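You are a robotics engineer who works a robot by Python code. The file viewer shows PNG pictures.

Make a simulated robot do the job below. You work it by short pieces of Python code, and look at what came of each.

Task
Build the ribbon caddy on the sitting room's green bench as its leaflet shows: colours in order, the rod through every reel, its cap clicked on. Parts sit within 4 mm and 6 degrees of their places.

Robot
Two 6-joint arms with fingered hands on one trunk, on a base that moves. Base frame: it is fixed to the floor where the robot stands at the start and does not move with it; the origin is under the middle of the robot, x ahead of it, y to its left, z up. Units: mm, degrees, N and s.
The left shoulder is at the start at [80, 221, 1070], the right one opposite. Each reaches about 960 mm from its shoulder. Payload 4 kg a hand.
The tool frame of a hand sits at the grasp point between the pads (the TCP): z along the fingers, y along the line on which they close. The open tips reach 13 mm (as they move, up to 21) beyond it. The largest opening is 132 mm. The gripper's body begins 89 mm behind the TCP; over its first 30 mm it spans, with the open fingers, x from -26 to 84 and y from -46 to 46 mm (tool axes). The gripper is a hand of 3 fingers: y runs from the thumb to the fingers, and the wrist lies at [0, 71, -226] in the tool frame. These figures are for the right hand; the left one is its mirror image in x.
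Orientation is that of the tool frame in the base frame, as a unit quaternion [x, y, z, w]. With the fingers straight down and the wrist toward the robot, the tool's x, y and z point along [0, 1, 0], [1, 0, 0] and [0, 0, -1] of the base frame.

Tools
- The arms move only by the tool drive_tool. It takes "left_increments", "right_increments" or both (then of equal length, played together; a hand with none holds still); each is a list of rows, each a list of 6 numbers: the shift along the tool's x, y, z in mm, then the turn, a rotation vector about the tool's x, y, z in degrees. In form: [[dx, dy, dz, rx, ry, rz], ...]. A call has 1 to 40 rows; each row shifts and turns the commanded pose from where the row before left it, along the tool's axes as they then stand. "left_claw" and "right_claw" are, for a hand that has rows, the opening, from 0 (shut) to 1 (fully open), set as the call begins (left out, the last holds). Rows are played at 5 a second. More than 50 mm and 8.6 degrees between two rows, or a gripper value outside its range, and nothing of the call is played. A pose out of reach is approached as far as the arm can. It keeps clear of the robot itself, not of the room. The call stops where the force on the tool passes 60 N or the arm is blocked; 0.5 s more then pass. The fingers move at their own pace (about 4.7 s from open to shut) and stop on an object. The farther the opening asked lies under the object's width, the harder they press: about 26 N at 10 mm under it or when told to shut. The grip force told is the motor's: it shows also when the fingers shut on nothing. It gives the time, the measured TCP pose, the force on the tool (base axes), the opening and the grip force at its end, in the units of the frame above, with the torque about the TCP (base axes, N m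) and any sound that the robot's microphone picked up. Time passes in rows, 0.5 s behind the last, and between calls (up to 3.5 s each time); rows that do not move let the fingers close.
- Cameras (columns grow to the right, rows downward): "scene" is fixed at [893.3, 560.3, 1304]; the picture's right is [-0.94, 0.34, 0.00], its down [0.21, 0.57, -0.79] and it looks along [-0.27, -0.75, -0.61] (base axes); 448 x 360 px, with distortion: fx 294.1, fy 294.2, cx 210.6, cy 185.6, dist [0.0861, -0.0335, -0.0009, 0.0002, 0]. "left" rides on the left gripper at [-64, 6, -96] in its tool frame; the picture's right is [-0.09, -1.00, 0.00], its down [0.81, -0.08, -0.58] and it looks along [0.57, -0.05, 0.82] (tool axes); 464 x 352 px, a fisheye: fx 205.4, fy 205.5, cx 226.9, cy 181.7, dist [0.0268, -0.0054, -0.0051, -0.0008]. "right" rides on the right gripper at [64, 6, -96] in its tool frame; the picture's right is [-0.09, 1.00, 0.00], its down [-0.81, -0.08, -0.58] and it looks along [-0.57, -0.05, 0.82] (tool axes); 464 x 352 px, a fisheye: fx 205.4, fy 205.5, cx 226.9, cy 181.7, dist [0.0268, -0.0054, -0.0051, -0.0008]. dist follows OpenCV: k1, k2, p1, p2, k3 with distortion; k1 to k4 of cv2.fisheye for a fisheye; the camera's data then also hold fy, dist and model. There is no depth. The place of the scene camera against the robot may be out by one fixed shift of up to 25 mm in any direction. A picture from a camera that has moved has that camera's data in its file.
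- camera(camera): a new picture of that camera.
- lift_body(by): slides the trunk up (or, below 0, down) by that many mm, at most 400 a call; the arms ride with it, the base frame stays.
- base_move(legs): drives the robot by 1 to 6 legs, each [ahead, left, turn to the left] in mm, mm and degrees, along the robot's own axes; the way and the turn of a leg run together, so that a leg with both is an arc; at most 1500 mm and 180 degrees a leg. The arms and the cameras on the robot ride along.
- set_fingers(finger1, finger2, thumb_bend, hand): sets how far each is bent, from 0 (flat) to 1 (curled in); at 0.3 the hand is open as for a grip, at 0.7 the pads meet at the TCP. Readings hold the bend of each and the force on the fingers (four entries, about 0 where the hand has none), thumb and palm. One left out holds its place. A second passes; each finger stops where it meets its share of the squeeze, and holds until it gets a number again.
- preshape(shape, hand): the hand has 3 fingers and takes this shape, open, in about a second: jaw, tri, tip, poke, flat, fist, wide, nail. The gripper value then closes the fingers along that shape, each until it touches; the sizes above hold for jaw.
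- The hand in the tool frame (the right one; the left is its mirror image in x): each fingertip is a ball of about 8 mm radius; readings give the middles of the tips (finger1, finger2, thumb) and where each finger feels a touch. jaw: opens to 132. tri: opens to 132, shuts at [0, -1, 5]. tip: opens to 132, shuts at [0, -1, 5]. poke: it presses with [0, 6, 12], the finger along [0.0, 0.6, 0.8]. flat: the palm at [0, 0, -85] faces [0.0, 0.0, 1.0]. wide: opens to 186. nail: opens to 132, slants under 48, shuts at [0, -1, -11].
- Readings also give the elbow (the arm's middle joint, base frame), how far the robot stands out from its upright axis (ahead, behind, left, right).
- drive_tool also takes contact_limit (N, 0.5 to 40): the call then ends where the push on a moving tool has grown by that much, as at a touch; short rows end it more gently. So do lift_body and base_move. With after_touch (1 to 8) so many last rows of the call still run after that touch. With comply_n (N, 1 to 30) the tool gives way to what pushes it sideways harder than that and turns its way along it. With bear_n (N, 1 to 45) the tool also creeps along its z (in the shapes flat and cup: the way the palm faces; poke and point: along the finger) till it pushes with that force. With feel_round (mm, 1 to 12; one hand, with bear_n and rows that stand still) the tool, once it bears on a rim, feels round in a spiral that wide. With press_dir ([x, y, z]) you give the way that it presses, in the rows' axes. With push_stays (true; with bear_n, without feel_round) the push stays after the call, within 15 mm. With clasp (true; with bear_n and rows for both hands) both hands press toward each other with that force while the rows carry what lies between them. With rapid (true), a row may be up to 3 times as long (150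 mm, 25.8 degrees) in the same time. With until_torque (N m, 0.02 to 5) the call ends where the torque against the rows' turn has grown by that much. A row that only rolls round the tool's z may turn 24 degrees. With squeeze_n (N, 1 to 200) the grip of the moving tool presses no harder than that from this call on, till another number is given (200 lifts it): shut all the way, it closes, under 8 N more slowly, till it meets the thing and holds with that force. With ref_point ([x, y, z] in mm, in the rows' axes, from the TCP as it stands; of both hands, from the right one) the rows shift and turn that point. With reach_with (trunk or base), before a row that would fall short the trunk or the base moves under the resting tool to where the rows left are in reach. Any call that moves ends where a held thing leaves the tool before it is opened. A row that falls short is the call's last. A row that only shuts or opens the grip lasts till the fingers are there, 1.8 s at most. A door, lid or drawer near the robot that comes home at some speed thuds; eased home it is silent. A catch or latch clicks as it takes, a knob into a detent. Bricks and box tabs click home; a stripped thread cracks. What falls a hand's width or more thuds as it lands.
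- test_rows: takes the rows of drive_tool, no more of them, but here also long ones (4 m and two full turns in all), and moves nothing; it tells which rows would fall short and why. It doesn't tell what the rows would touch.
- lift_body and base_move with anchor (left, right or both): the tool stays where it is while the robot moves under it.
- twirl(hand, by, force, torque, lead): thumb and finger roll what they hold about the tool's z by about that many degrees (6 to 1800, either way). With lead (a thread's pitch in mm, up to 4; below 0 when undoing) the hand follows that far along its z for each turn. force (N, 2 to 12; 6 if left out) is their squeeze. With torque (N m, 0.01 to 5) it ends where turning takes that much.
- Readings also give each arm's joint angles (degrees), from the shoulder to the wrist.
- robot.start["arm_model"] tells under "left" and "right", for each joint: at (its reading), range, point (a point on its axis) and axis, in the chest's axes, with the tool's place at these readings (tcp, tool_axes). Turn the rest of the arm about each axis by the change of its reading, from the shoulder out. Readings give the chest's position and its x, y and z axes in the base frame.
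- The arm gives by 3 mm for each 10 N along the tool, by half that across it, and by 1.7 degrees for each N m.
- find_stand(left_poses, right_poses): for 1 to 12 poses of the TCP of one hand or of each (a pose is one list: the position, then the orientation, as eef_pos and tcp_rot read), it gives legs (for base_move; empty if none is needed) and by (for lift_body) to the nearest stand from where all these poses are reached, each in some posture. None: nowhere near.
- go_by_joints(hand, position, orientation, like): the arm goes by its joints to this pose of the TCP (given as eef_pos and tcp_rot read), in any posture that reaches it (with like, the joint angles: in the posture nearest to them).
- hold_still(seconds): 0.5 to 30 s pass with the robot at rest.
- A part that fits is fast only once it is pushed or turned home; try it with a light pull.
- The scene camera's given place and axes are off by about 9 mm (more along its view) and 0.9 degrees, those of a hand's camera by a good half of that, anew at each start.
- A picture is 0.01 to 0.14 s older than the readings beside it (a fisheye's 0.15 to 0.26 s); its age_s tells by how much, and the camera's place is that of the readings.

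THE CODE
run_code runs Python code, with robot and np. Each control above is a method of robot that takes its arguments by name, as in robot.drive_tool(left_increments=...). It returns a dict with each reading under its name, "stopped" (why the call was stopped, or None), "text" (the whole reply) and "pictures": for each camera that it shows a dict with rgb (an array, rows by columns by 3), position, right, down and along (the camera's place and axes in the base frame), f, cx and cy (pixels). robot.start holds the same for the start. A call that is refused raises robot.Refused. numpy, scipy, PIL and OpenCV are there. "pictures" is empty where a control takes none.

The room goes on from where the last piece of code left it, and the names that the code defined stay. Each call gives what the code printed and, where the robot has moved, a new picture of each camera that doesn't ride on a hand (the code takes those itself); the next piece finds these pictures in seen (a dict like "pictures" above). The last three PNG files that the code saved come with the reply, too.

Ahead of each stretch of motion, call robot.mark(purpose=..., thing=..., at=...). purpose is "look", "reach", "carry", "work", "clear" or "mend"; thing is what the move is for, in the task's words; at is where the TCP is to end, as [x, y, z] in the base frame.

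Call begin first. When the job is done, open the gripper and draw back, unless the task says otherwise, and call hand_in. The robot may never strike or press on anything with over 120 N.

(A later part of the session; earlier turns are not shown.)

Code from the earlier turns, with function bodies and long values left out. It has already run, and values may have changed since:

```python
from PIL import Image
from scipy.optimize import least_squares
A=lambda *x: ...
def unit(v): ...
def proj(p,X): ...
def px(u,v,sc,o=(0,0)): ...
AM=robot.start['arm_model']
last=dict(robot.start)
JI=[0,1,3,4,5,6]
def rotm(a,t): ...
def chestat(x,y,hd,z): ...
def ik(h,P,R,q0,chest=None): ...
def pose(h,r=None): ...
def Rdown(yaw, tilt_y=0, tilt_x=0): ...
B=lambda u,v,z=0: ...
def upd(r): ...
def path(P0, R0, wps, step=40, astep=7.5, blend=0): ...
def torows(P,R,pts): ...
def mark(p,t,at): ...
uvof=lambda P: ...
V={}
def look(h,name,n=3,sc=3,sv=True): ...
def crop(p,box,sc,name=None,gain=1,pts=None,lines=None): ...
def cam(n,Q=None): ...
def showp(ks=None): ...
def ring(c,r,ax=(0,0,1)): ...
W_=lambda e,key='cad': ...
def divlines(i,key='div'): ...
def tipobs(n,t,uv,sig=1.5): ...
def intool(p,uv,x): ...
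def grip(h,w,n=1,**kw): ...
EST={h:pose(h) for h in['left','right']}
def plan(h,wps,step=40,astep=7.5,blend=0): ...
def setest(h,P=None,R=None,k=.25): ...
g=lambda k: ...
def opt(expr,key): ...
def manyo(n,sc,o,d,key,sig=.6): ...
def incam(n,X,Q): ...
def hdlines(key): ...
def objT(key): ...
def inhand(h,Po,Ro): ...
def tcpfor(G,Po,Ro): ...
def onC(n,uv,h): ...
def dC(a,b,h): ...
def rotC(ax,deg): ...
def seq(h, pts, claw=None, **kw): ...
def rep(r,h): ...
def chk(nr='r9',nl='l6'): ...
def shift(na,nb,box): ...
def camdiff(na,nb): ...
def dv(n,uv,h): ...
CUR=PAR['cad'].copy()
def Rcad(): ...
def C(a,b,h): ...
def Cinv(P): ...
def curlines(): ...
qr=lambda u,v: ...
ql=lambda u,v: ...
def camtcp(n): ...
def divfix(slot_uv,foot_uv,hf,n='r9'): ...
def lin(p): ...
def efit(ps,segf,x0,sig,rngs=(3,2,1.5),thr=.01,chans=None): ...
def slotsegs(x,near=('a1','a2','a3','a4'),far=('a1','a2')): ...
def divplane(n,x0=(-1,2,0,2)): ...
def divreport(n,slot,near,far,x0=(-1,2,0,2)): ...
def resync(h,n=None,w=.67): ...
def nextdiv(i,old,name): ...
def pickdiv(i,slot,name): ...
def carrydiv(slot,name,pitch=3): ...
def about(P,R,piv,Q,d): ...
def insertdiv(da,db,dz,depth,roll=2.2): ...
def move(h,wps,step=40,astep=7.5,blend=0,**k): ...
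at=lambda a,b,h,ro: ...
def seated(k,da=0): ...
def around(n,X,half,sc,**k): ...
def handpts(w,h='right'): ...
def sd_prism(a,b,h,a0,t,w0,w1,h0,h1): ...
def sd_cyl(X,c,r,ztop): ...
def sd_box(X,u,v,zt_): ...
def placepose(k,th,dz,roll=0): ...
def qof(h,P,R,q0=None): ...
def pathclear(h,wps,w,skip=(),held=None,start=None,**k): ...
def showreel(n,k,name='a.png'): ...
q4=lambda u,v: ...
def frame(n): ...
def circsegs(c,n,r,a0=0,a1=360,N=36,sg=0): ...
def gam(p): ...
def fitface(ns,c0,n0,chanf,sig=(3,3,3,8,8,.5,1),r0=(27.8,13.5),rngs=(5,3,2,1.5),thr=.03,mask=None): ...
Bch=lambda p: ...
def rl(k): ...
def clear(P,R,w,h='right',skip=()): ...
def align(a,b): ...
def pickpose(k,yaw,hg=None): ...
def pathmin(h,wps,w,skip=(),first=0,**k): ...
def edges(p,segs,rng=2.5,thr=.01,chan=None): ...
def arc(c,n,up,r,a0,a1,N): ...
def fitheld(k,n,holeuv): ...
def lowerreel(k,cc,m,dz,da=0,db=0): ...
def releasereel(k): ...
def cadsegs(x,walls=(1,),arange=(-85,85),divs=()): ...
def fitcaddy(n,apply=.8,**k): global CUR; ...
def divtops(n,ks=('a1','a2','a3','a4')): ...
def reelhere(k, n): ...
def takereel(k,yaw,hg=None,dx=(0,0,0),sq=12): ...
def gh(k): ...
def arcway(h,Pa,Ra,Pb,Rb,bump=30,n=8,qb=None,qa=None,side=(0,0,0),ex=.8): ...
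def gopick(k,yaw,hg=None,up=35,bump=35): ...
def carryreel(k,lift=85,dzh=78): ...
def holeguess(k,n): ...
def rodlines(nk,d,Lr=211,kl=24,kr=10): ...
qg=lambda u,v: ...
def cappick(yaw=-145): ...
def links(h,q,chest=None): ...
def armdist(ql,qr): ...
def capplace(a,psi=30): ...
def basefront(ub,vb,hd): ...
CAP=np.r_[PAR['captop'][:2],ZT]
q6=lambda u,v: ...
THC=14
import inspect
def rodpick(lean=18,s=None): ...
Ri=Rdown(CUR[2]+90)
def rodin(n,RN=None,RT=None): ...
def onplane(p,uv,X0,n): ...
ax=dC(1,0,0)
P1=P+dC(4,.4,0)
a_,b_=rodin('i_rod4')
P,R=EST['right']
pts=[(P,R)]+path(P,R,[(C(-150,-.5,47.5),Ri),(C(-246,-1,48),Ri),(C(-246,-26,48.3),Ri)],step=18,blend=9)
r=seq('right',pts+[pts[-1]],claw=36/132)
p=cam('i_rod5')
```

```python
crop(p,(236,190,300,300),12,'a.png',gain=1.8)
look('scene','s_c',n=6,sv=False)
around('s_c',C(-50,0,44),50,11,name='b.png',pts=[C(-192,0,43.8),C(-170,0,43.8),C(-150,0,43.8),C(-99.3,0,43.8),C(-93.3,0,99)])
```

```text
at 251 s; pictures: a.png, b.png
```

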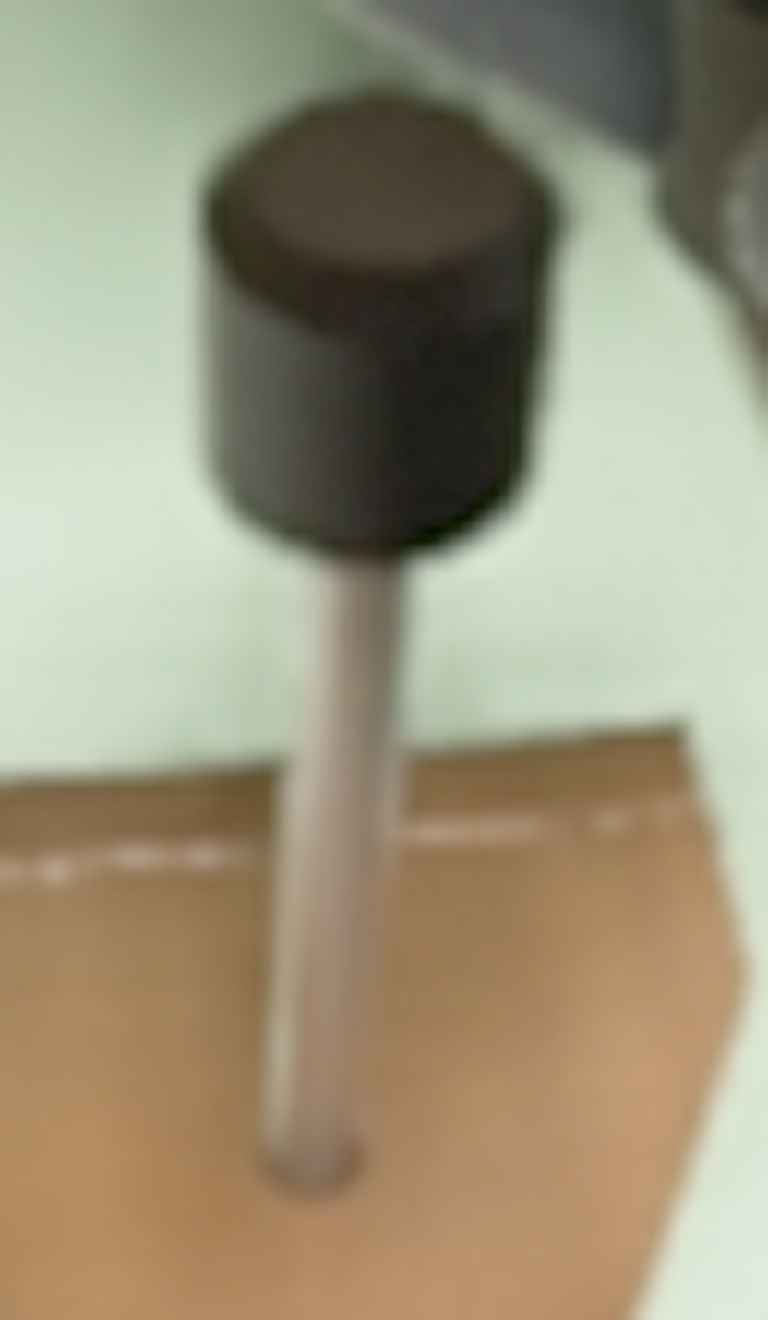

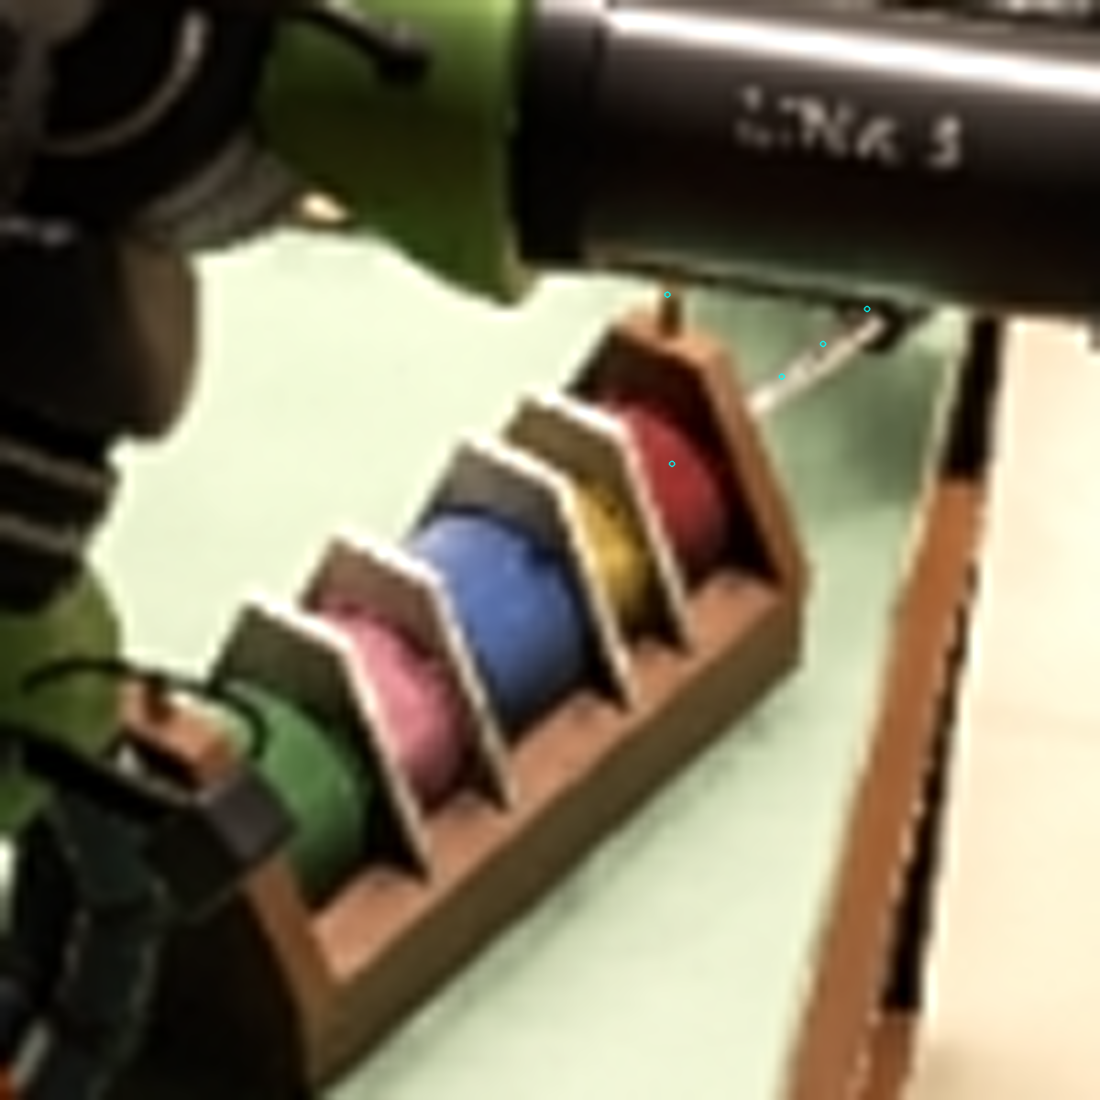

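```python
ke=Cinv(onplane(p,px(385,180,12,(236,190)),C(-215.5,0,0),ax));print(ke)
mark('work','rod knob',C(-141,-26.5,48))
hk=float(np.clip(ke[2],39,43.5))
r=move('right',[(C(-237,-27.3,hk+4.5),Ri),(C(-222,-26.8,47.3),Ri),(C(-146,-26.5,48),Ri)],step=4.5,contact_limit=2.5,wait=2)
look('right','i_rod6',n=4,sv=False);look('left','l_b',n=3,sv=False)
p=cam('i_rod6');print(Cinv(EST['right'][0]),Cinv(camtcp('i_rod6')),r['stopped'],r.get('right_touch'))
aT=Cinv(camtcp('i_rod6'))[0]
crop(p,(0,0,464,352),3,'b.png',gain=1.3,lines=curlines()+rodlines(C(aT+43,0,43.5),ax,kl=18,kr=11))
```

```text
[-215.5    -1.51   42.5 ]
right stop: - t 255.7 P [594.4 -99.7 807.1] F [-0.14, -0.04, 0.05] T [-0.03, -0.01, 0.04] w 37.2 ff [0.1, 0.3, 0.0, 0.0, 0.0, 0.0] q [-34.3, 3.5, 0.0, 93.7, -35.1, -76.8, -118.2]
    {'left_touch': [[-8.8, 8.2, 5.0], [8.5, 11.3, 4.0], [0.9, -8.6, 4.4]]}
    off [ 3.06 -1.14 -1.6 ] [-0.33 -0.09 -0.02]
[-145.5   -27.14   47.6 ] [-145.01  -28.82   46.13] None None
at 256 s; pictures: scene, b.png
```

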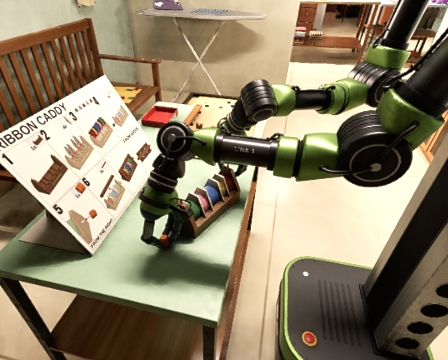

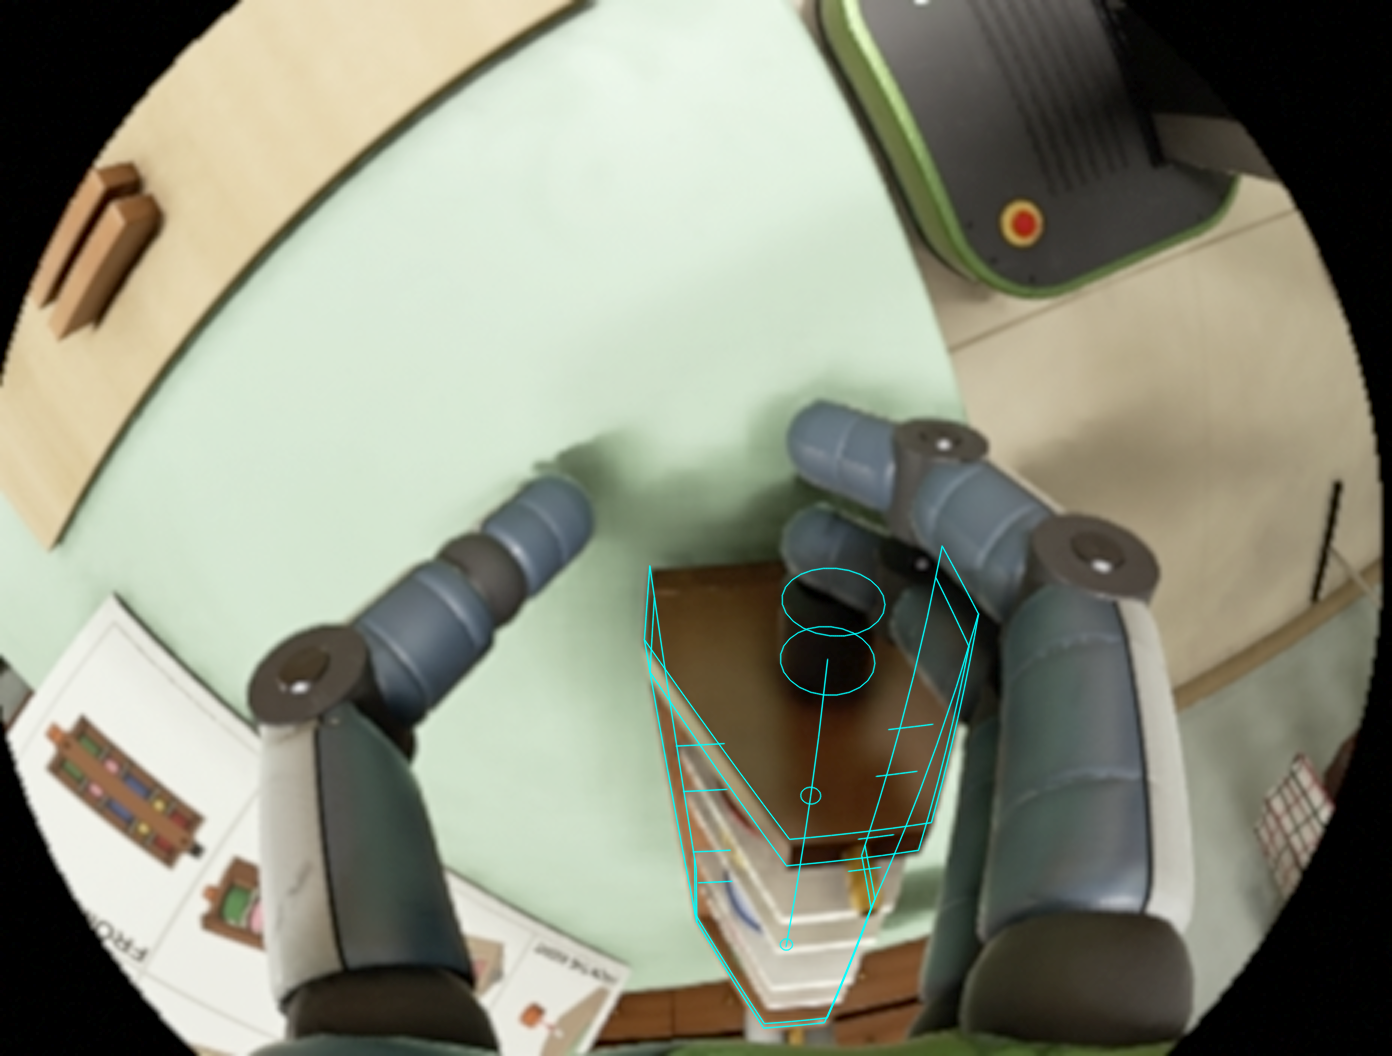

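```python
q=cam('l_b')
Image.fromarray(np.hstack([crop(cam(n),(60,80,200,260),5,gain=2.5,lines=[ring(C(99.3,0,43.8),4.5,ax),ring(C(112,0,43.8),2,ax)] if n=='l_a' else None) for n in('l_a','l_b')])).save('a.png')
P,R=pose('left');S=handpts(last['left_grip_width'],'left');X=P+S[:,:3]@R.T
print(np.min(np.linalg.norm(X-C(110,0,43.8),axis=1)-S[:,3]-3))
look('scene','s_d',n=6,sv=False)
around('s_d',C(0,0,44),60,9,name='b.png',gain=1.6)
```

```text
4.582559836385997
at 256 s; pictures: a.png, b.png
```

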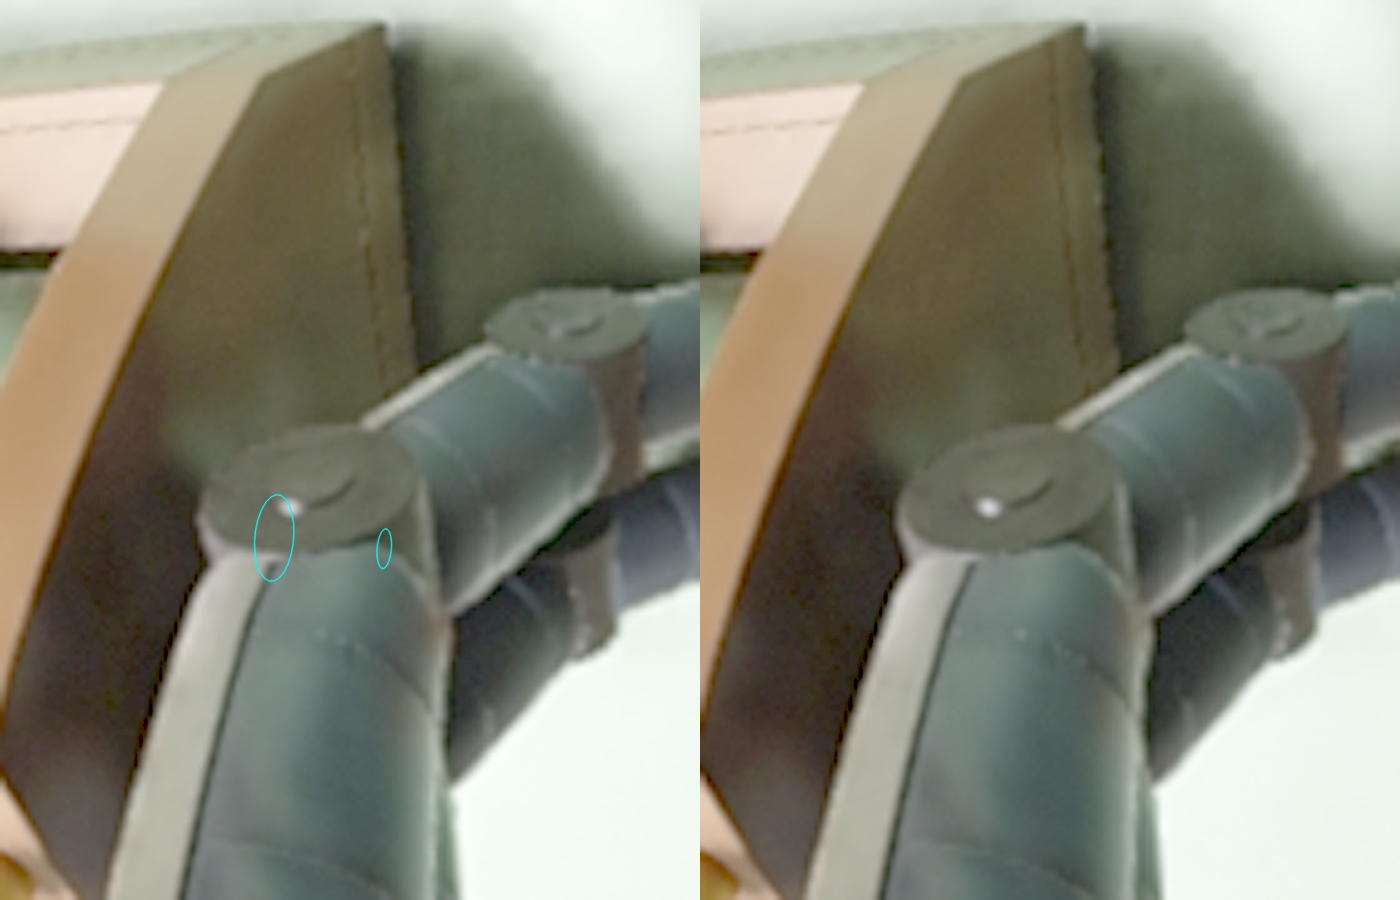

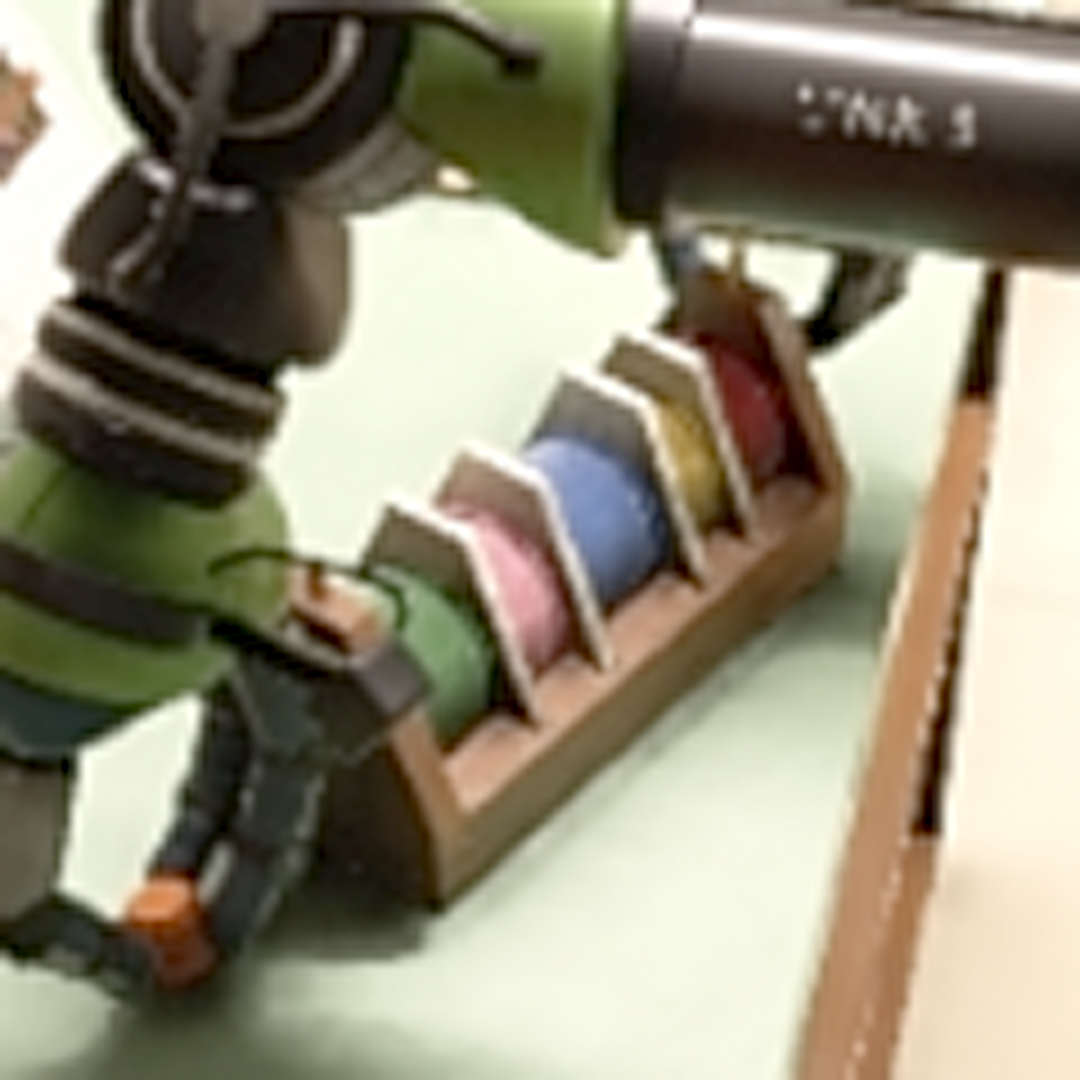

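```python
look('left','l_c',n=8,sv=False)
def caplines(c,n,H=19.5,r=11.5,rt=8.2,ch=3.2):
    # c: centre of open end, n: from open end to closed top
    return [ring(c,r,n),ring(c+n*(H-ch),r,n),ring(c+n*H,rt,n)]
P=camtcp('l_c');R=V['l_c']['R']
n0=Rdown(0,THC).T@A(0,0,1);print(n0)
c0=A(0,2,4.6)-n0*9
b=(196,132,256,196)
im=[crop(cam('l_c'),b,12,gain=1.8),crop(cam('l_c'),b,12,gain=1.8,lines=caplines(P+R@c0,R@n0))]
Image.fromarray(np.hstack(im)).save('a.png')
im=[around('s_d',P,16,22,gain=1.8),around('s_d',P,16,22,gain=1.8,lines=caplines(P+R@c0,R@n0))]
Image.fromarray(np.hstack(im)).save('b.png')
im=[around('k_cap',CAP+A(0,0,10),30,12,gain=1.5),around('g_cap',CAP+A(0,0,10),30,12,gain=1.5)]
Image.fromarray(np.hstack(im)).save('c.png')
```

```text
[ 0.24  0.   -0.97]
at 256 s; pictures: a.png, b.png, c.png
```

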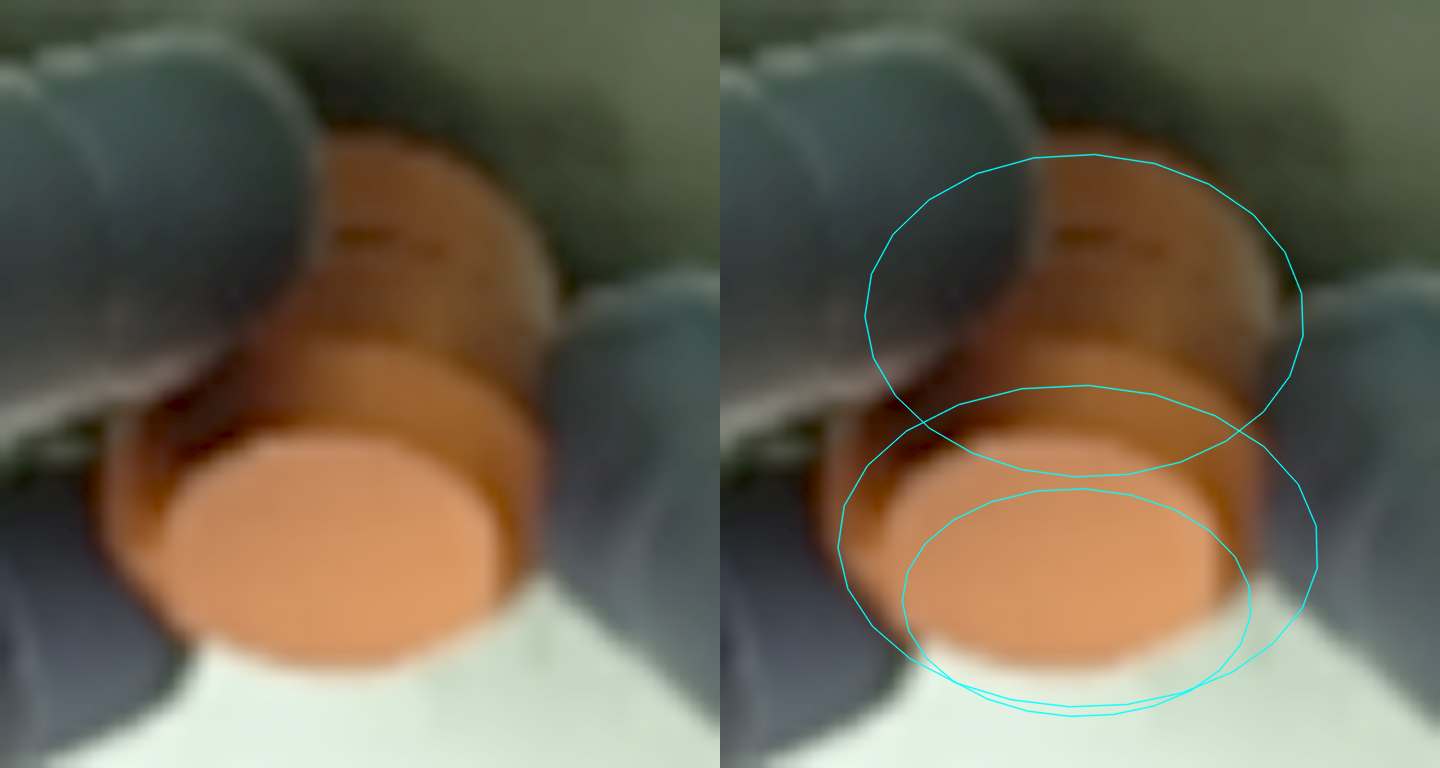

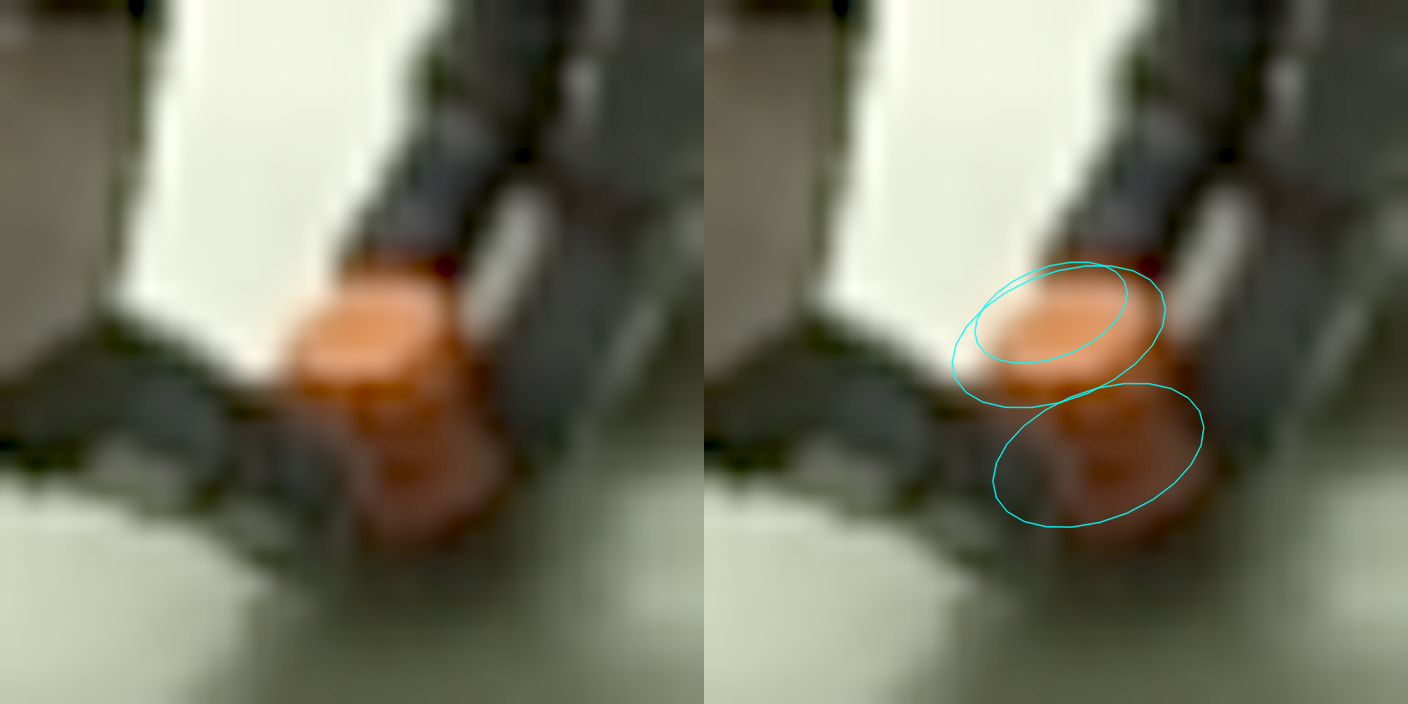

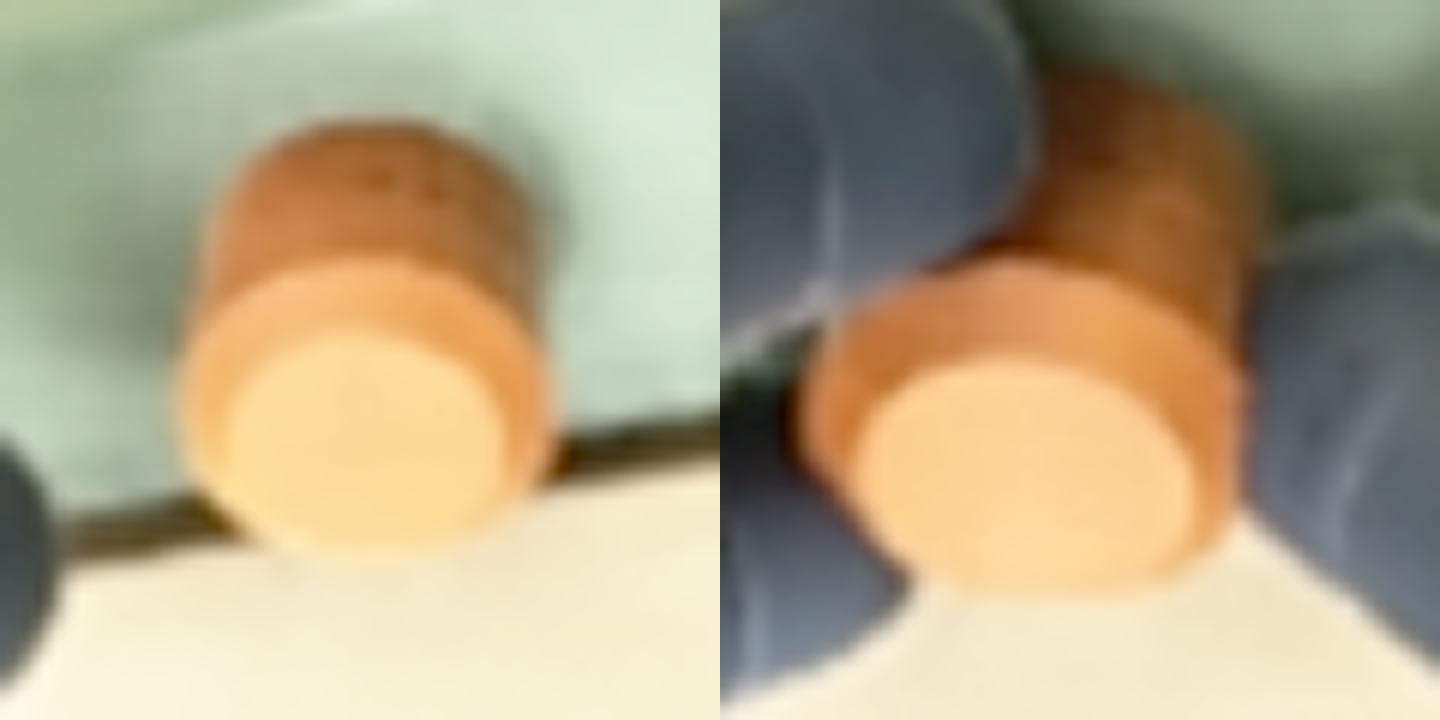

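```python
def ringd(p,c,n,r,uv):
    e1,e2,n=frame(n);t=np.linspace(0,2*np.pi,181);U=proj(p,c+r*(np.cos(t)[:,None]*e1+np.sin(t)[:,None]*e2));out=[];m=U.mean(0)
    for u in uv:
        i=np.linalg.norm(U[:-1]-u,axis=1).argmin();d=unit(U[i+1]-U[i-1 if i else -2]);nr=A(-d[1],d[0]);nr=nr*np.sign(nr@(U[i]-m));out.append((u-U[i])@nr)
    return A(out)
o=proj(cam('k_cap'),CAP+A(0,0,10))[0].round()-30
F=lambda L,sc,o:[A(px(u,v,sc,o)) for u,v in L]
kT=F([(227,450),(250,380),(300,342),(360,330),(440,350),(490,400),(505,455),(480,520),(420,555),(360,562),(290,540)],12,o)
kC=F([(178,410),(200,335),(270,275),(360,256),(460,278),(530,340),(555,420),(535,490),(200,480)],12,o)
kB=F([(215,215),(260,155),(320,124),(380,117),(450,133),(510,180),(540,250)],12,o)
def f(x):
    c=A(x[0],x[1],x[6]);n=A(0,0,1);H,r,rt,ch=x[2:6];p=cam('k_cap')
    return np.r_[ringd(p,c+n*H,n,rt,kT),ringd(p,c+n*(H-ch),n,r,kC),ringd(p,c,n,r,kB),(x[6]-760.5)*.5]
s=least_squares(f,[CAP[0],CAP[1],19.5,11.5,8.2,3.2,760.5]);print(s.x,np.std(s.fun));CD=s.x[2:6]
def capfit(n,T,Cc,Bt,x0=(0,2,4.6,.24,0)):
    P=camtcp(n);R=V[n]['R'];p=cam(n);H,r,rt,ch=CD
    def un(x): nn=unit(A(x[3],x[4],-1));return A(x[:3])-nn*H/2,nn
    def f(x):
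        c,nn=un(x);c=P+R@c;nn=R@nn
        return np.r_[ringd(p,c+nn*H,nn,rt,T),ringd(p,c+nn*(H-ch),nn,r,Cc),ringd(p,c,nn,r,Bt)]
    s=least_squares(f,x0);sd=np.sqrt(np.diag(np.linalg.inv(s.jac.T@s.jac)))*np.std(s.fun)
    print('centre',s.x[:3],'tilts',np.degrees(np.arctan(s.x[3:])),'sd',sd*[1,1,1,57,57],'rms',np.std(s.fun));return un(s.x)
o=(196,132)
c0,n0=capfit('l_c',F([(160,550),(175,495),(230,450),(320,432),(420,452),(480,505),(500,565),(470,630),(410,662),(340,672),(260,660),(200,625)],12,o),F([(100,505),(330,340),(420,352),(500,398),(545,470),(538,560),(115,560)],12,o),F([(350,130),(420,137),(490,180),(540,245),(553,300)],12,o))
print(c0,n0)
P=camtcp('l_c');R=V['l_c']['R']
im=[crop(cam(n),b,8,gain=1.8,lines=caplines(camtcp(n)+V[n]['R']@c0,V[n]['R']@n0,*CD)) for n in('g_cap','w_cap','l_c')]
Image.fromarray(np.hstack(im)).save('a.png')
around('s_d',P,16,22,gain=1.8,lines=caplines(P+R@c0,R@n0,*CD),name='b.png')
print(last['left_finger forces'],last['left_grip_width'],last['left_fingertips'],last['left_touch'])
```

```text
[ 460.9  -211.58   19.19   11.22    8.37    3.44  760.5 ] 0.2728741356149469
centre [0.23 3.34 7.43] tilts [12.99  0.76] sd [0.26 0.08 0.4  0.49 0.46] rms 0.2988564582597177
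[-1.93  3.21 16.78] [ 0.22  0.01 -0.97]
[9.5, 6.9, 0.0, 0.0, 14.5, 0.0] 14.1 [[-11.9, 10.7, 3.7], [11.6, 14.3, 4.0], [-0.4, -14.7, 3.5]] [[-8.8, 8.2, 5.0], [8.5, 11.3, 4.0], [0.9, -8.6, 4.4]]
at 256 s; pictures: a.png, b.png
```

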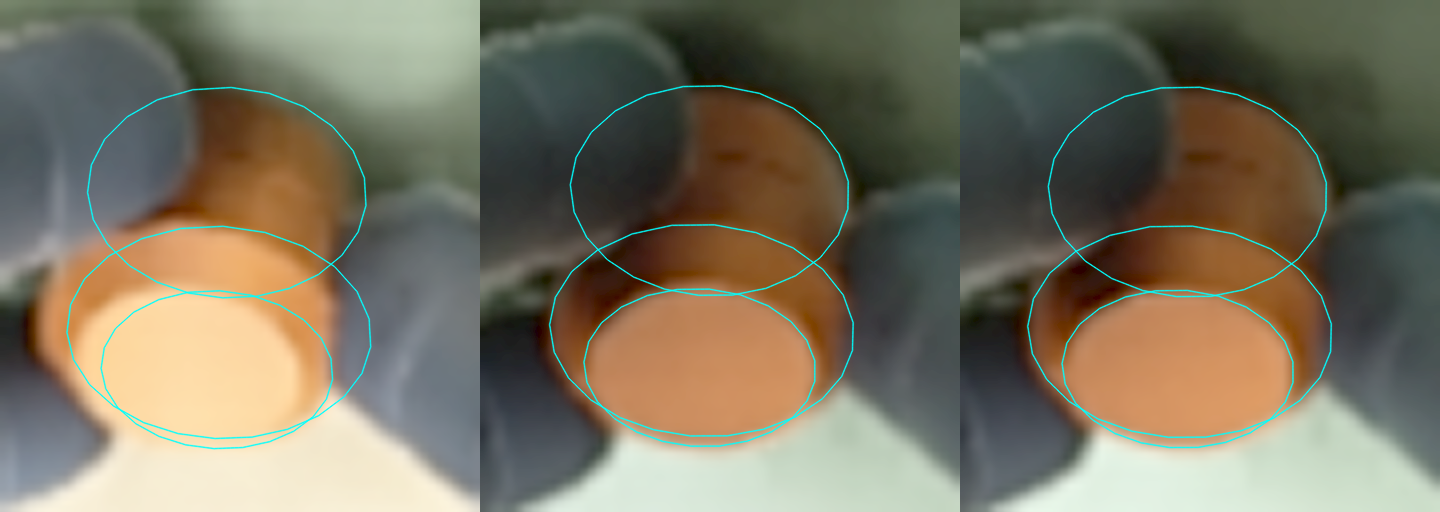

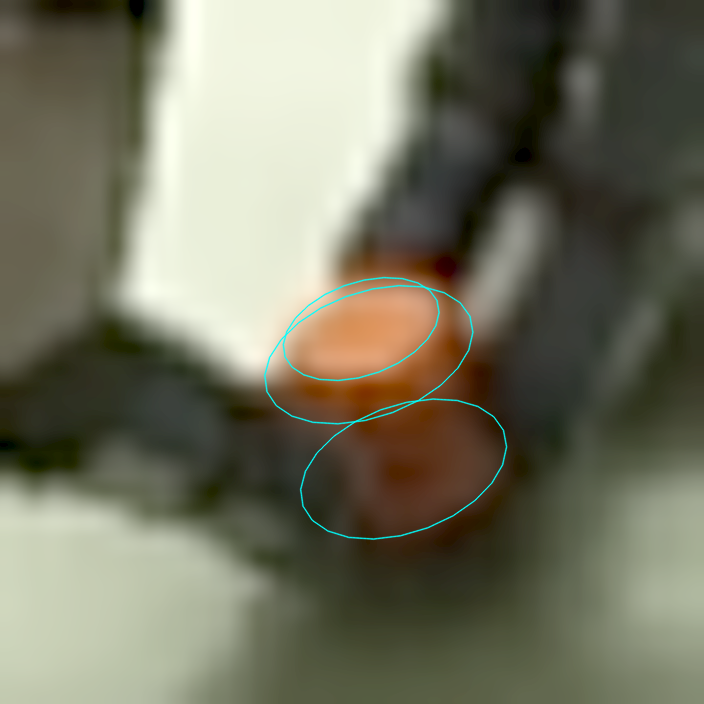

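```python
C0,N0c=c0.copy(),n0.copy()
def capplace(a,psi=40,b=0,h=43.4):
    R=rotC((1,0,0),-psi)@Rdown(CUR[2]-90,-(90-13));R=align(R@N0c,dC(1,0,0))@R;return C(a,b,h)-R@C0,R
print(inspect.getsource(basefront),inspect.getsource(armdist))
bx_,by_,hd_=last['robot x, y, heading'];print(uvof(A(bx_,by_,0)),hd_,last['stands out'],last['chest position'])
rgL=A(AM['left']['range']);rgR=A(AM['right']['range'])
mg=lambda q,rg:np.minimum(q-rg[:,0],rg[:,1]-q)[JI].min()
res=[]
for u in(120,170,220,270,320):
  for hd in(-45,-58,-70):
    for z in(1400,):
      X=B(u,-412,0);ch=chestat(X[0],X[1],hd,z)
      best=None
      for psi in(20,30,40,50):
        o=[ik('left',*capplace(a,psi),[28,40,0,35,33,-105,-82],ch) for a in(97,135)]
        m=min(mg(q,rgL)-e for q,e in o)
        if best is None or m>best[0]: best=(round(m,1),psi,o[0][0].round(),o[1][0].round())
      qr,er=ik('right',C(-150,-26,48),Ri,[-30,20,0,70,-35,-80,-140],ch)
      print(u,hd,best,qr.round(),round(er))
```

```text
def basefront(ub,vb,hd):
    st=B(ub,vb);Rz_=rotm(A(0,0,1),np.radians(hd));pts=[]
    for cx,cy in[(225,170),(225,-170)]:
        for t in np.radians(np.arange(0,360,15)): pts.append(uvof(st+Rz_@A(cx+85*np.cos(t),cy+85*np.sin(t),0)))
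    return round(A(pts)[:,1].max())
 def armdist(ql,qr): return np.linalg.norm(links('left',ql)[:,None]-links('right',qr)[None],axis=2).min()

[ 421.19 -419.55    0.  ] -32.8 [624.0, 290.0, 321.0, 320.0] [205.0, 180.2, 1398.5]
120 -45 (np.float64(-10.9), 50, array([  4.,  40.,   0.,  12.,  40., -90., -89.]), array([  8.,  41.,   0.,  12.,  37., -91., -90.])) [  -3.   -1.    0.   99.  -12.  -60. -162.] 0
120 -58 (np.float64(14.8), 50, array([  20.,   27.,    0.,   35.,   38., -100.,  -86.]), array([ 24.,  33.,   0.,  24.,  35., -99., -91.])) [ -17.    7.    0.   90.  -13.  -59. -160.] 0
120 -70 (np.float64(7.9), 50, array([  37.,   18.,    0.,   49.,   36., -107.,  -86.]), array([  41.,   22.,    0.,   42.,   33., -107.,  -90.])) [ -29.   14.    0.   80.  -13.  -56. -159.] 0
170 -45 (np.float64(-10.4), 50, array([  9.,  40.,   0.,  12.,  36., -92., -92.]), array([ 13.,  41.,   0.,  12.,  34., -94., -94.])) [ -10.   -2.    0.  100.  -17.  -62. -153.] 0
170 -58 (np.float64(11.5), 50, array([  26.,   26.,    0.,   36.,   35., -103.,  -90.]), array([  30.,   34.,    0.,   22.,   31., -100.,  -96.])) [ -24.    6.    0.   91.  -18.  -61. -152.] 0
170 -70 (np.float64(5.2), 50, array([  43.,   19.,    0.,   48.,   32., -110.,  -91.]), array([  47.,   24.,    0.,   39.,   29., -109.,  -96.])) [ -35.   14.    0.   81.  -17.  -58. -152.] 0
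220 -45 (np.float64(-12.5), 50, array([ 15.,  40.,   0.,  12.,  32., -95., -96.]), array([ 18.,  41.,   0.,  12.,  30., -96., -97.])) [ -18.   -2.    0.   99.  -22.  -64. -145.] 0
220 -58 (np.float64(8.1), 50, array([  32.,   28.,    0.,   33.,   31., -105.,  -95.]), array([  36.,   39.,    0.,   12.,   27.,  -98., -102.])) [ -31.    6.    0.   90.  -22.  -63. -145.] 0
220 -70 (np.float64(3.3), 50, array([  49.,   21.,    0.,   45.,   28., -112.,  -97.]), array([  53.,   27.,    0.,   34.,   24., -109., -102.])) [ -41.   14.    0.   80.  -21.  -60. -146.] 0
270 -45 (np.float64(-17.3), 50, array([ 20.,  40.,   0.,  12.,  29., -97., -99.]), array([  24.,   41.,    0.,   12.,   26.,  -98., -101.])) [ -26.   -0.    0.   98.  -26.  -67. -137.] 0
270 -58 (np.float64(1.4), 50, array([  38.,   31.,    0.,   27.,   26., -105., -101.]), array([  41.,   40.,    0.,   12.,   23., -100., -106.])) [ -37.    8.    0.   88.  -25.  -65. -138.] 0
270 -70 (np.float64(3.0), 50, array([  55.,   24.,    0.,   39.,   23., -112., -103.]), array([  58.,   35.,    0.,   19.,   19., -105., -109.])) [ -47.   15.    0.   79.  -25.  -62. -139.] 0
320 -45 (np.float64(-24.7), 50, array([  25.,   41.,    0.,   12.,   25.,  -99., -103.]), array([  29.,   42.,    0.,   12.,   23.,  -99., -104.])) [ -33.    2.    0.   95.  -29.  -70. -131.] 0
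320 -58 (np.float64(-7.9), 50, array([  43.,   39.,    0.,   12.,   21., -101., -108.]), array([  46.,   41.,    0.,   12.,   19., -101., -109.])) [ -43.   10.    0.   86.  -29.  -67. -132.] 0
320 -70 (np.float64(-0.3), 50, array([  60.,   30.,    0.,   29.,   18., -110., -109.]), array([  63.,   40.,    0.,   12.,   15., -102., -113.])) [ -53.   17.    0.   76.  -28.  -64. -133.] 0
at 256 s; pictures: none, as the robot has not moved
```

```python
X=B(150,-412,0);hd=-60;print(basefront(150,-412,hd),basefront(421,-419.5,-32.8))
for z in (1400,1370):
  ch=chestat(X[0],X[1],hd,z)
  for psi in(35,42,50):
    print(z,psi,[(ik('left',*capplace(a,psi),[28,40,0,35,33,-105,-82],ch)[0].round()) for a in(97,135)],clear(*capplace(101,psi),14,'left',('rod',))[:3],clear(*capplace(101,psi),36,'left',('rod',))[:3])
print(ik('right',C(-165,-26,48),Ri,[-30,20,0,70,-35,-80,-140],ch))
P,R=capplace(110,42);print(Cinv(P+R@A(0,71,-226)),Cinv(P+R@A(-64,6,-96)),Cinv(P+R@A(0,-46,-100)),Cinv(P+R@A(26,-46,-100)))
def leg(x,y,hd):
    x0,y0,h0=last['robot x, y, heading'];t=np.radians(hd-h0);d=rotm(A(0,0,1),-np.radians(h0)-t/2)@A(x-x0,y-y0,0)/np.sinc(t/2/np.pi);return [float(d[0]),float(d[1]),float(hd-h0)]
print(leg(X[0],X[1],hd))
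```

```text
-50 -107
1400 35 [array([  25.,   33.,    0.,   23.,   33., -107.,  -81.]), array([  29.,   39.,    0.,   12.,   29., -104.,  -86.])] [(3.5, 'wall1', 0), (6.6, 'pin1', 0), (6.9, 'base', 48)] [(3.7, 'wall1', 0), (5.7, 'base', 48), (9.7, 'pin1', 0)]
1400 42 [array([  26.,   28.,    0.,   32.,   34., -106.,  -83.]), array([  30.,   39.,    0.,   12.,   30., -100.,  -91.])] [(3.5, 'wall1', 0), (6.6, 'base', 48), (6.6, 'pin1', 0)] [(3.7, 'wall1', 0), (5.7, 'base', 48), (6.5, 'table', 61)]
1400 50 [array([  26.,   24.,    0.,   39.,   36., -104.,  -88.]), array([  30.,   30.,    0.,   28.,   33., -102.,  -93.])] [(3.5, 'wall1', 0), (4.8, 'table', 61), (6.5, 'base', 48)] [(0.3, 'table', 61), (3.7, 'wall1', 0), (5.7, 'base', 48)]
1370 35 [array([  25.,   27.,    0.,   39.,   35., -115.,  -75.]), array([  29.,   31.,    0.,   32.,   32., -115.,  -79.])] [(3.5, 'wall1', 0), (6.6, 'pin1', 0), (6.9, 'base', 48)] [(3.7, 'wall1', 0), (5.7, 'base', 48), (9.7, 'pin1', 0)]
1370 42 [array([  26.,   23.,    0.,   47.,   36., -114.,  -78.]), array([  30.,   27.,    0.,   40.,   33., -114.,  -83.])] [(3.5, 'wall1', 0), (6.6, 'base', 48), (6.6, 'pin1', 0)] [(3.7, 'wall1', 0), (5.7, 'base', 48), (6.5, 'table', 61)]
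1370 50 [array([  26.,   20.,    0.,   51.,   37., -110.,  -83.]), array([  30.,   24.,    0.,   45.,   34., -111.,  -87.])] [(3.5, 'wall1', 0), (4.8, 'table', 61), (6.5, 'base', 48)] [(0.3, 'table', 61), (3.7, 'wall1', 0), (5.7, 'base', 48)]
(array([ -21.1 ,    6.88,    0.  ,   94.52,  -13.77,  -63.92, -158.64]), np.float64(1.9067647777376561e-13))
[347.85 -12.83 125.87] [205.97  56.28 108.22] [223.58  53.97  27.6 ] [229.42  37.08   8.72]
[-52.650540813661735, 269.00938243131327, -27.200000000000003]
at 256 s; pictures: none, as the robot has not moved
```

```python
X=B(135,-406,0);hd=-60;ch=chestat(X[0],X[1],hd,1400)
print([(ik('left',*capplace(a,38),[28,40,0,35,33,-105,-82],ch)[0].round()) for a in(97,127)],ik('right',C(-165,-26,48),Ri,[-30,20,0,70,-35,-80,-140],ch)[0].round())
def both(wl,wr,n=None,lclaw=None,rclaw=None,wait=0,step=20,**kw):
    pl=path(*EST['left'],wl,step);pr=path(*EST['right'],wr,step);n=max(len(pl),len(pr))+wait
    pl+=[pl[-1]]*(n-len(pl));pr+=[pr[-1]]*(n-len(pr))
    a={'left_increments':torows(*EST['left'],pl),'right_increments':torows(*EST['right'],pr)}
    if lclaw is not None:a['left_claw']=lclaw
    if rclaw is not None:a['right_claw']=rclaw
    r=upd(robot.drive_tool(**a,**kw))
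    for h,L in(('left',pl),('right',pr)):
        if r['stopped'] or 'bear_n' in kw: setest(h)
        else: setest(h,*L[-1])
        rep(r,h)
    return r
Pl,Rl=EST['left'];Pr,Rr=EST['right']
mark('clear','rod',Pl+dC(40,0,45))
r=both([(Pl+dC(18,0,6),Rl),(Pl+dC(40,10,45),Rl)],[(Pr+dC(-20,0,1),Rr)])
mark('carry','cap',capplace(99.3,38)[0])
r=upd(robot.base_move(legs=[leg(X[0],X[1],hd)],anchor='right'))
print(r['stopped'],r['robot x, y, heading'],X,r['chest position'])
setest('left');setest('right');rep(r,'left');rep(r,'right')
look('right','b_r',n=4,sv=False);look('left','b_l',n=4,sv=False)
print(Cinv(pose('left')[0]),Cinv(pose('right')[0]))
crop(cam('b_r'),(0,0,464,352),3,'a.png',gain=1.3,lines=curlines())
crop(cam('b_l'),(0,0,464,352),3,'b.png',gain=1.5,lines=curlines())
```

```text
[array([  24.,   28.,    0.,   32.,   35., -107.,  -79.]), array([  27.,   34.,    0.,   21.,   32., -105.,  -84.])] [ -19.    6.    0.   91.  -13.  -59. -160.]
left stop: - t 257.6 P [864.4 112.2 828.1] F [-0.3, 0.3, -0.7] T [0.0, -0.02, 0.0] w 14.1 ff [8.9, 7.3, 0.1, 0.1, 14.4, 0.0] q [2.1, 15.5, 0.0, 81.9, -35.3, -78.6, -116.1]
    {'left_touch': [[-7.7, 7.7, 5.3], [7.8, 11.5, 3.9], [1.1, -9.4, 3.8]]}
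right stop: - t 257.6 P [ 577.7 -110.3  808. ] F [0.1, -0.3, 0.2] T [0.0, -0.03, 0.0] w 37.2 ff [0.1, 0.0, 0.0, 0.1, 0.0, 0.1] q [-32.8, 0.9, 0.0, 96.8, -34.6, -76.4, -119.7]
    {'left_touch': [[-7.7, 7.7, 5.3], [7.8, 11.5, 3.9], [1.1, -9.4, 3.8]]}
None [369.7, 409.0, -59.2] [371.42 408.6    0.  ] [373.2, 408.5, 1400.2]
left stop: - t 263.9 P [932.4  53.9 828.2] F [0.1, -0.2, 0.2] T [-0.01, -0.02, 0.0] w 14.0 ff [8.3, 8.1, 0.0, 0.1, 14.5, 0.0] q [2.0, 15.6, 0.0, 81.8, -35.3, -78.7, -116.1]
    {'left_touch': [[-7.6, 8.3, 5.1], [7.9, 10.7, 2.6], [1.3, -8.6, 4.0]]}
right stop: - t 263.9 P [ 580.8 -107.3  807.8] F [-0.7, 0.0, -0.9] T [-0.01, 0.02, -0.01] w 37.2 ff [0.0, 0.1, 0.0, 0.0, 0.0, 0.0] q [-18.6, 6.1, 0.0, 90.6, -13.1, -58.2, -159.8]
    {'left_touch': [[-7.6, 8.3, 5.1], [7.9, 10.7, 2.6], [1.3, -8.6, 4.0]]}
[224.38 -75.31  67.5 ] [-159.56  -28.43   47.1 ]
at 264 s; pictures: scene, a.png, b.png
```

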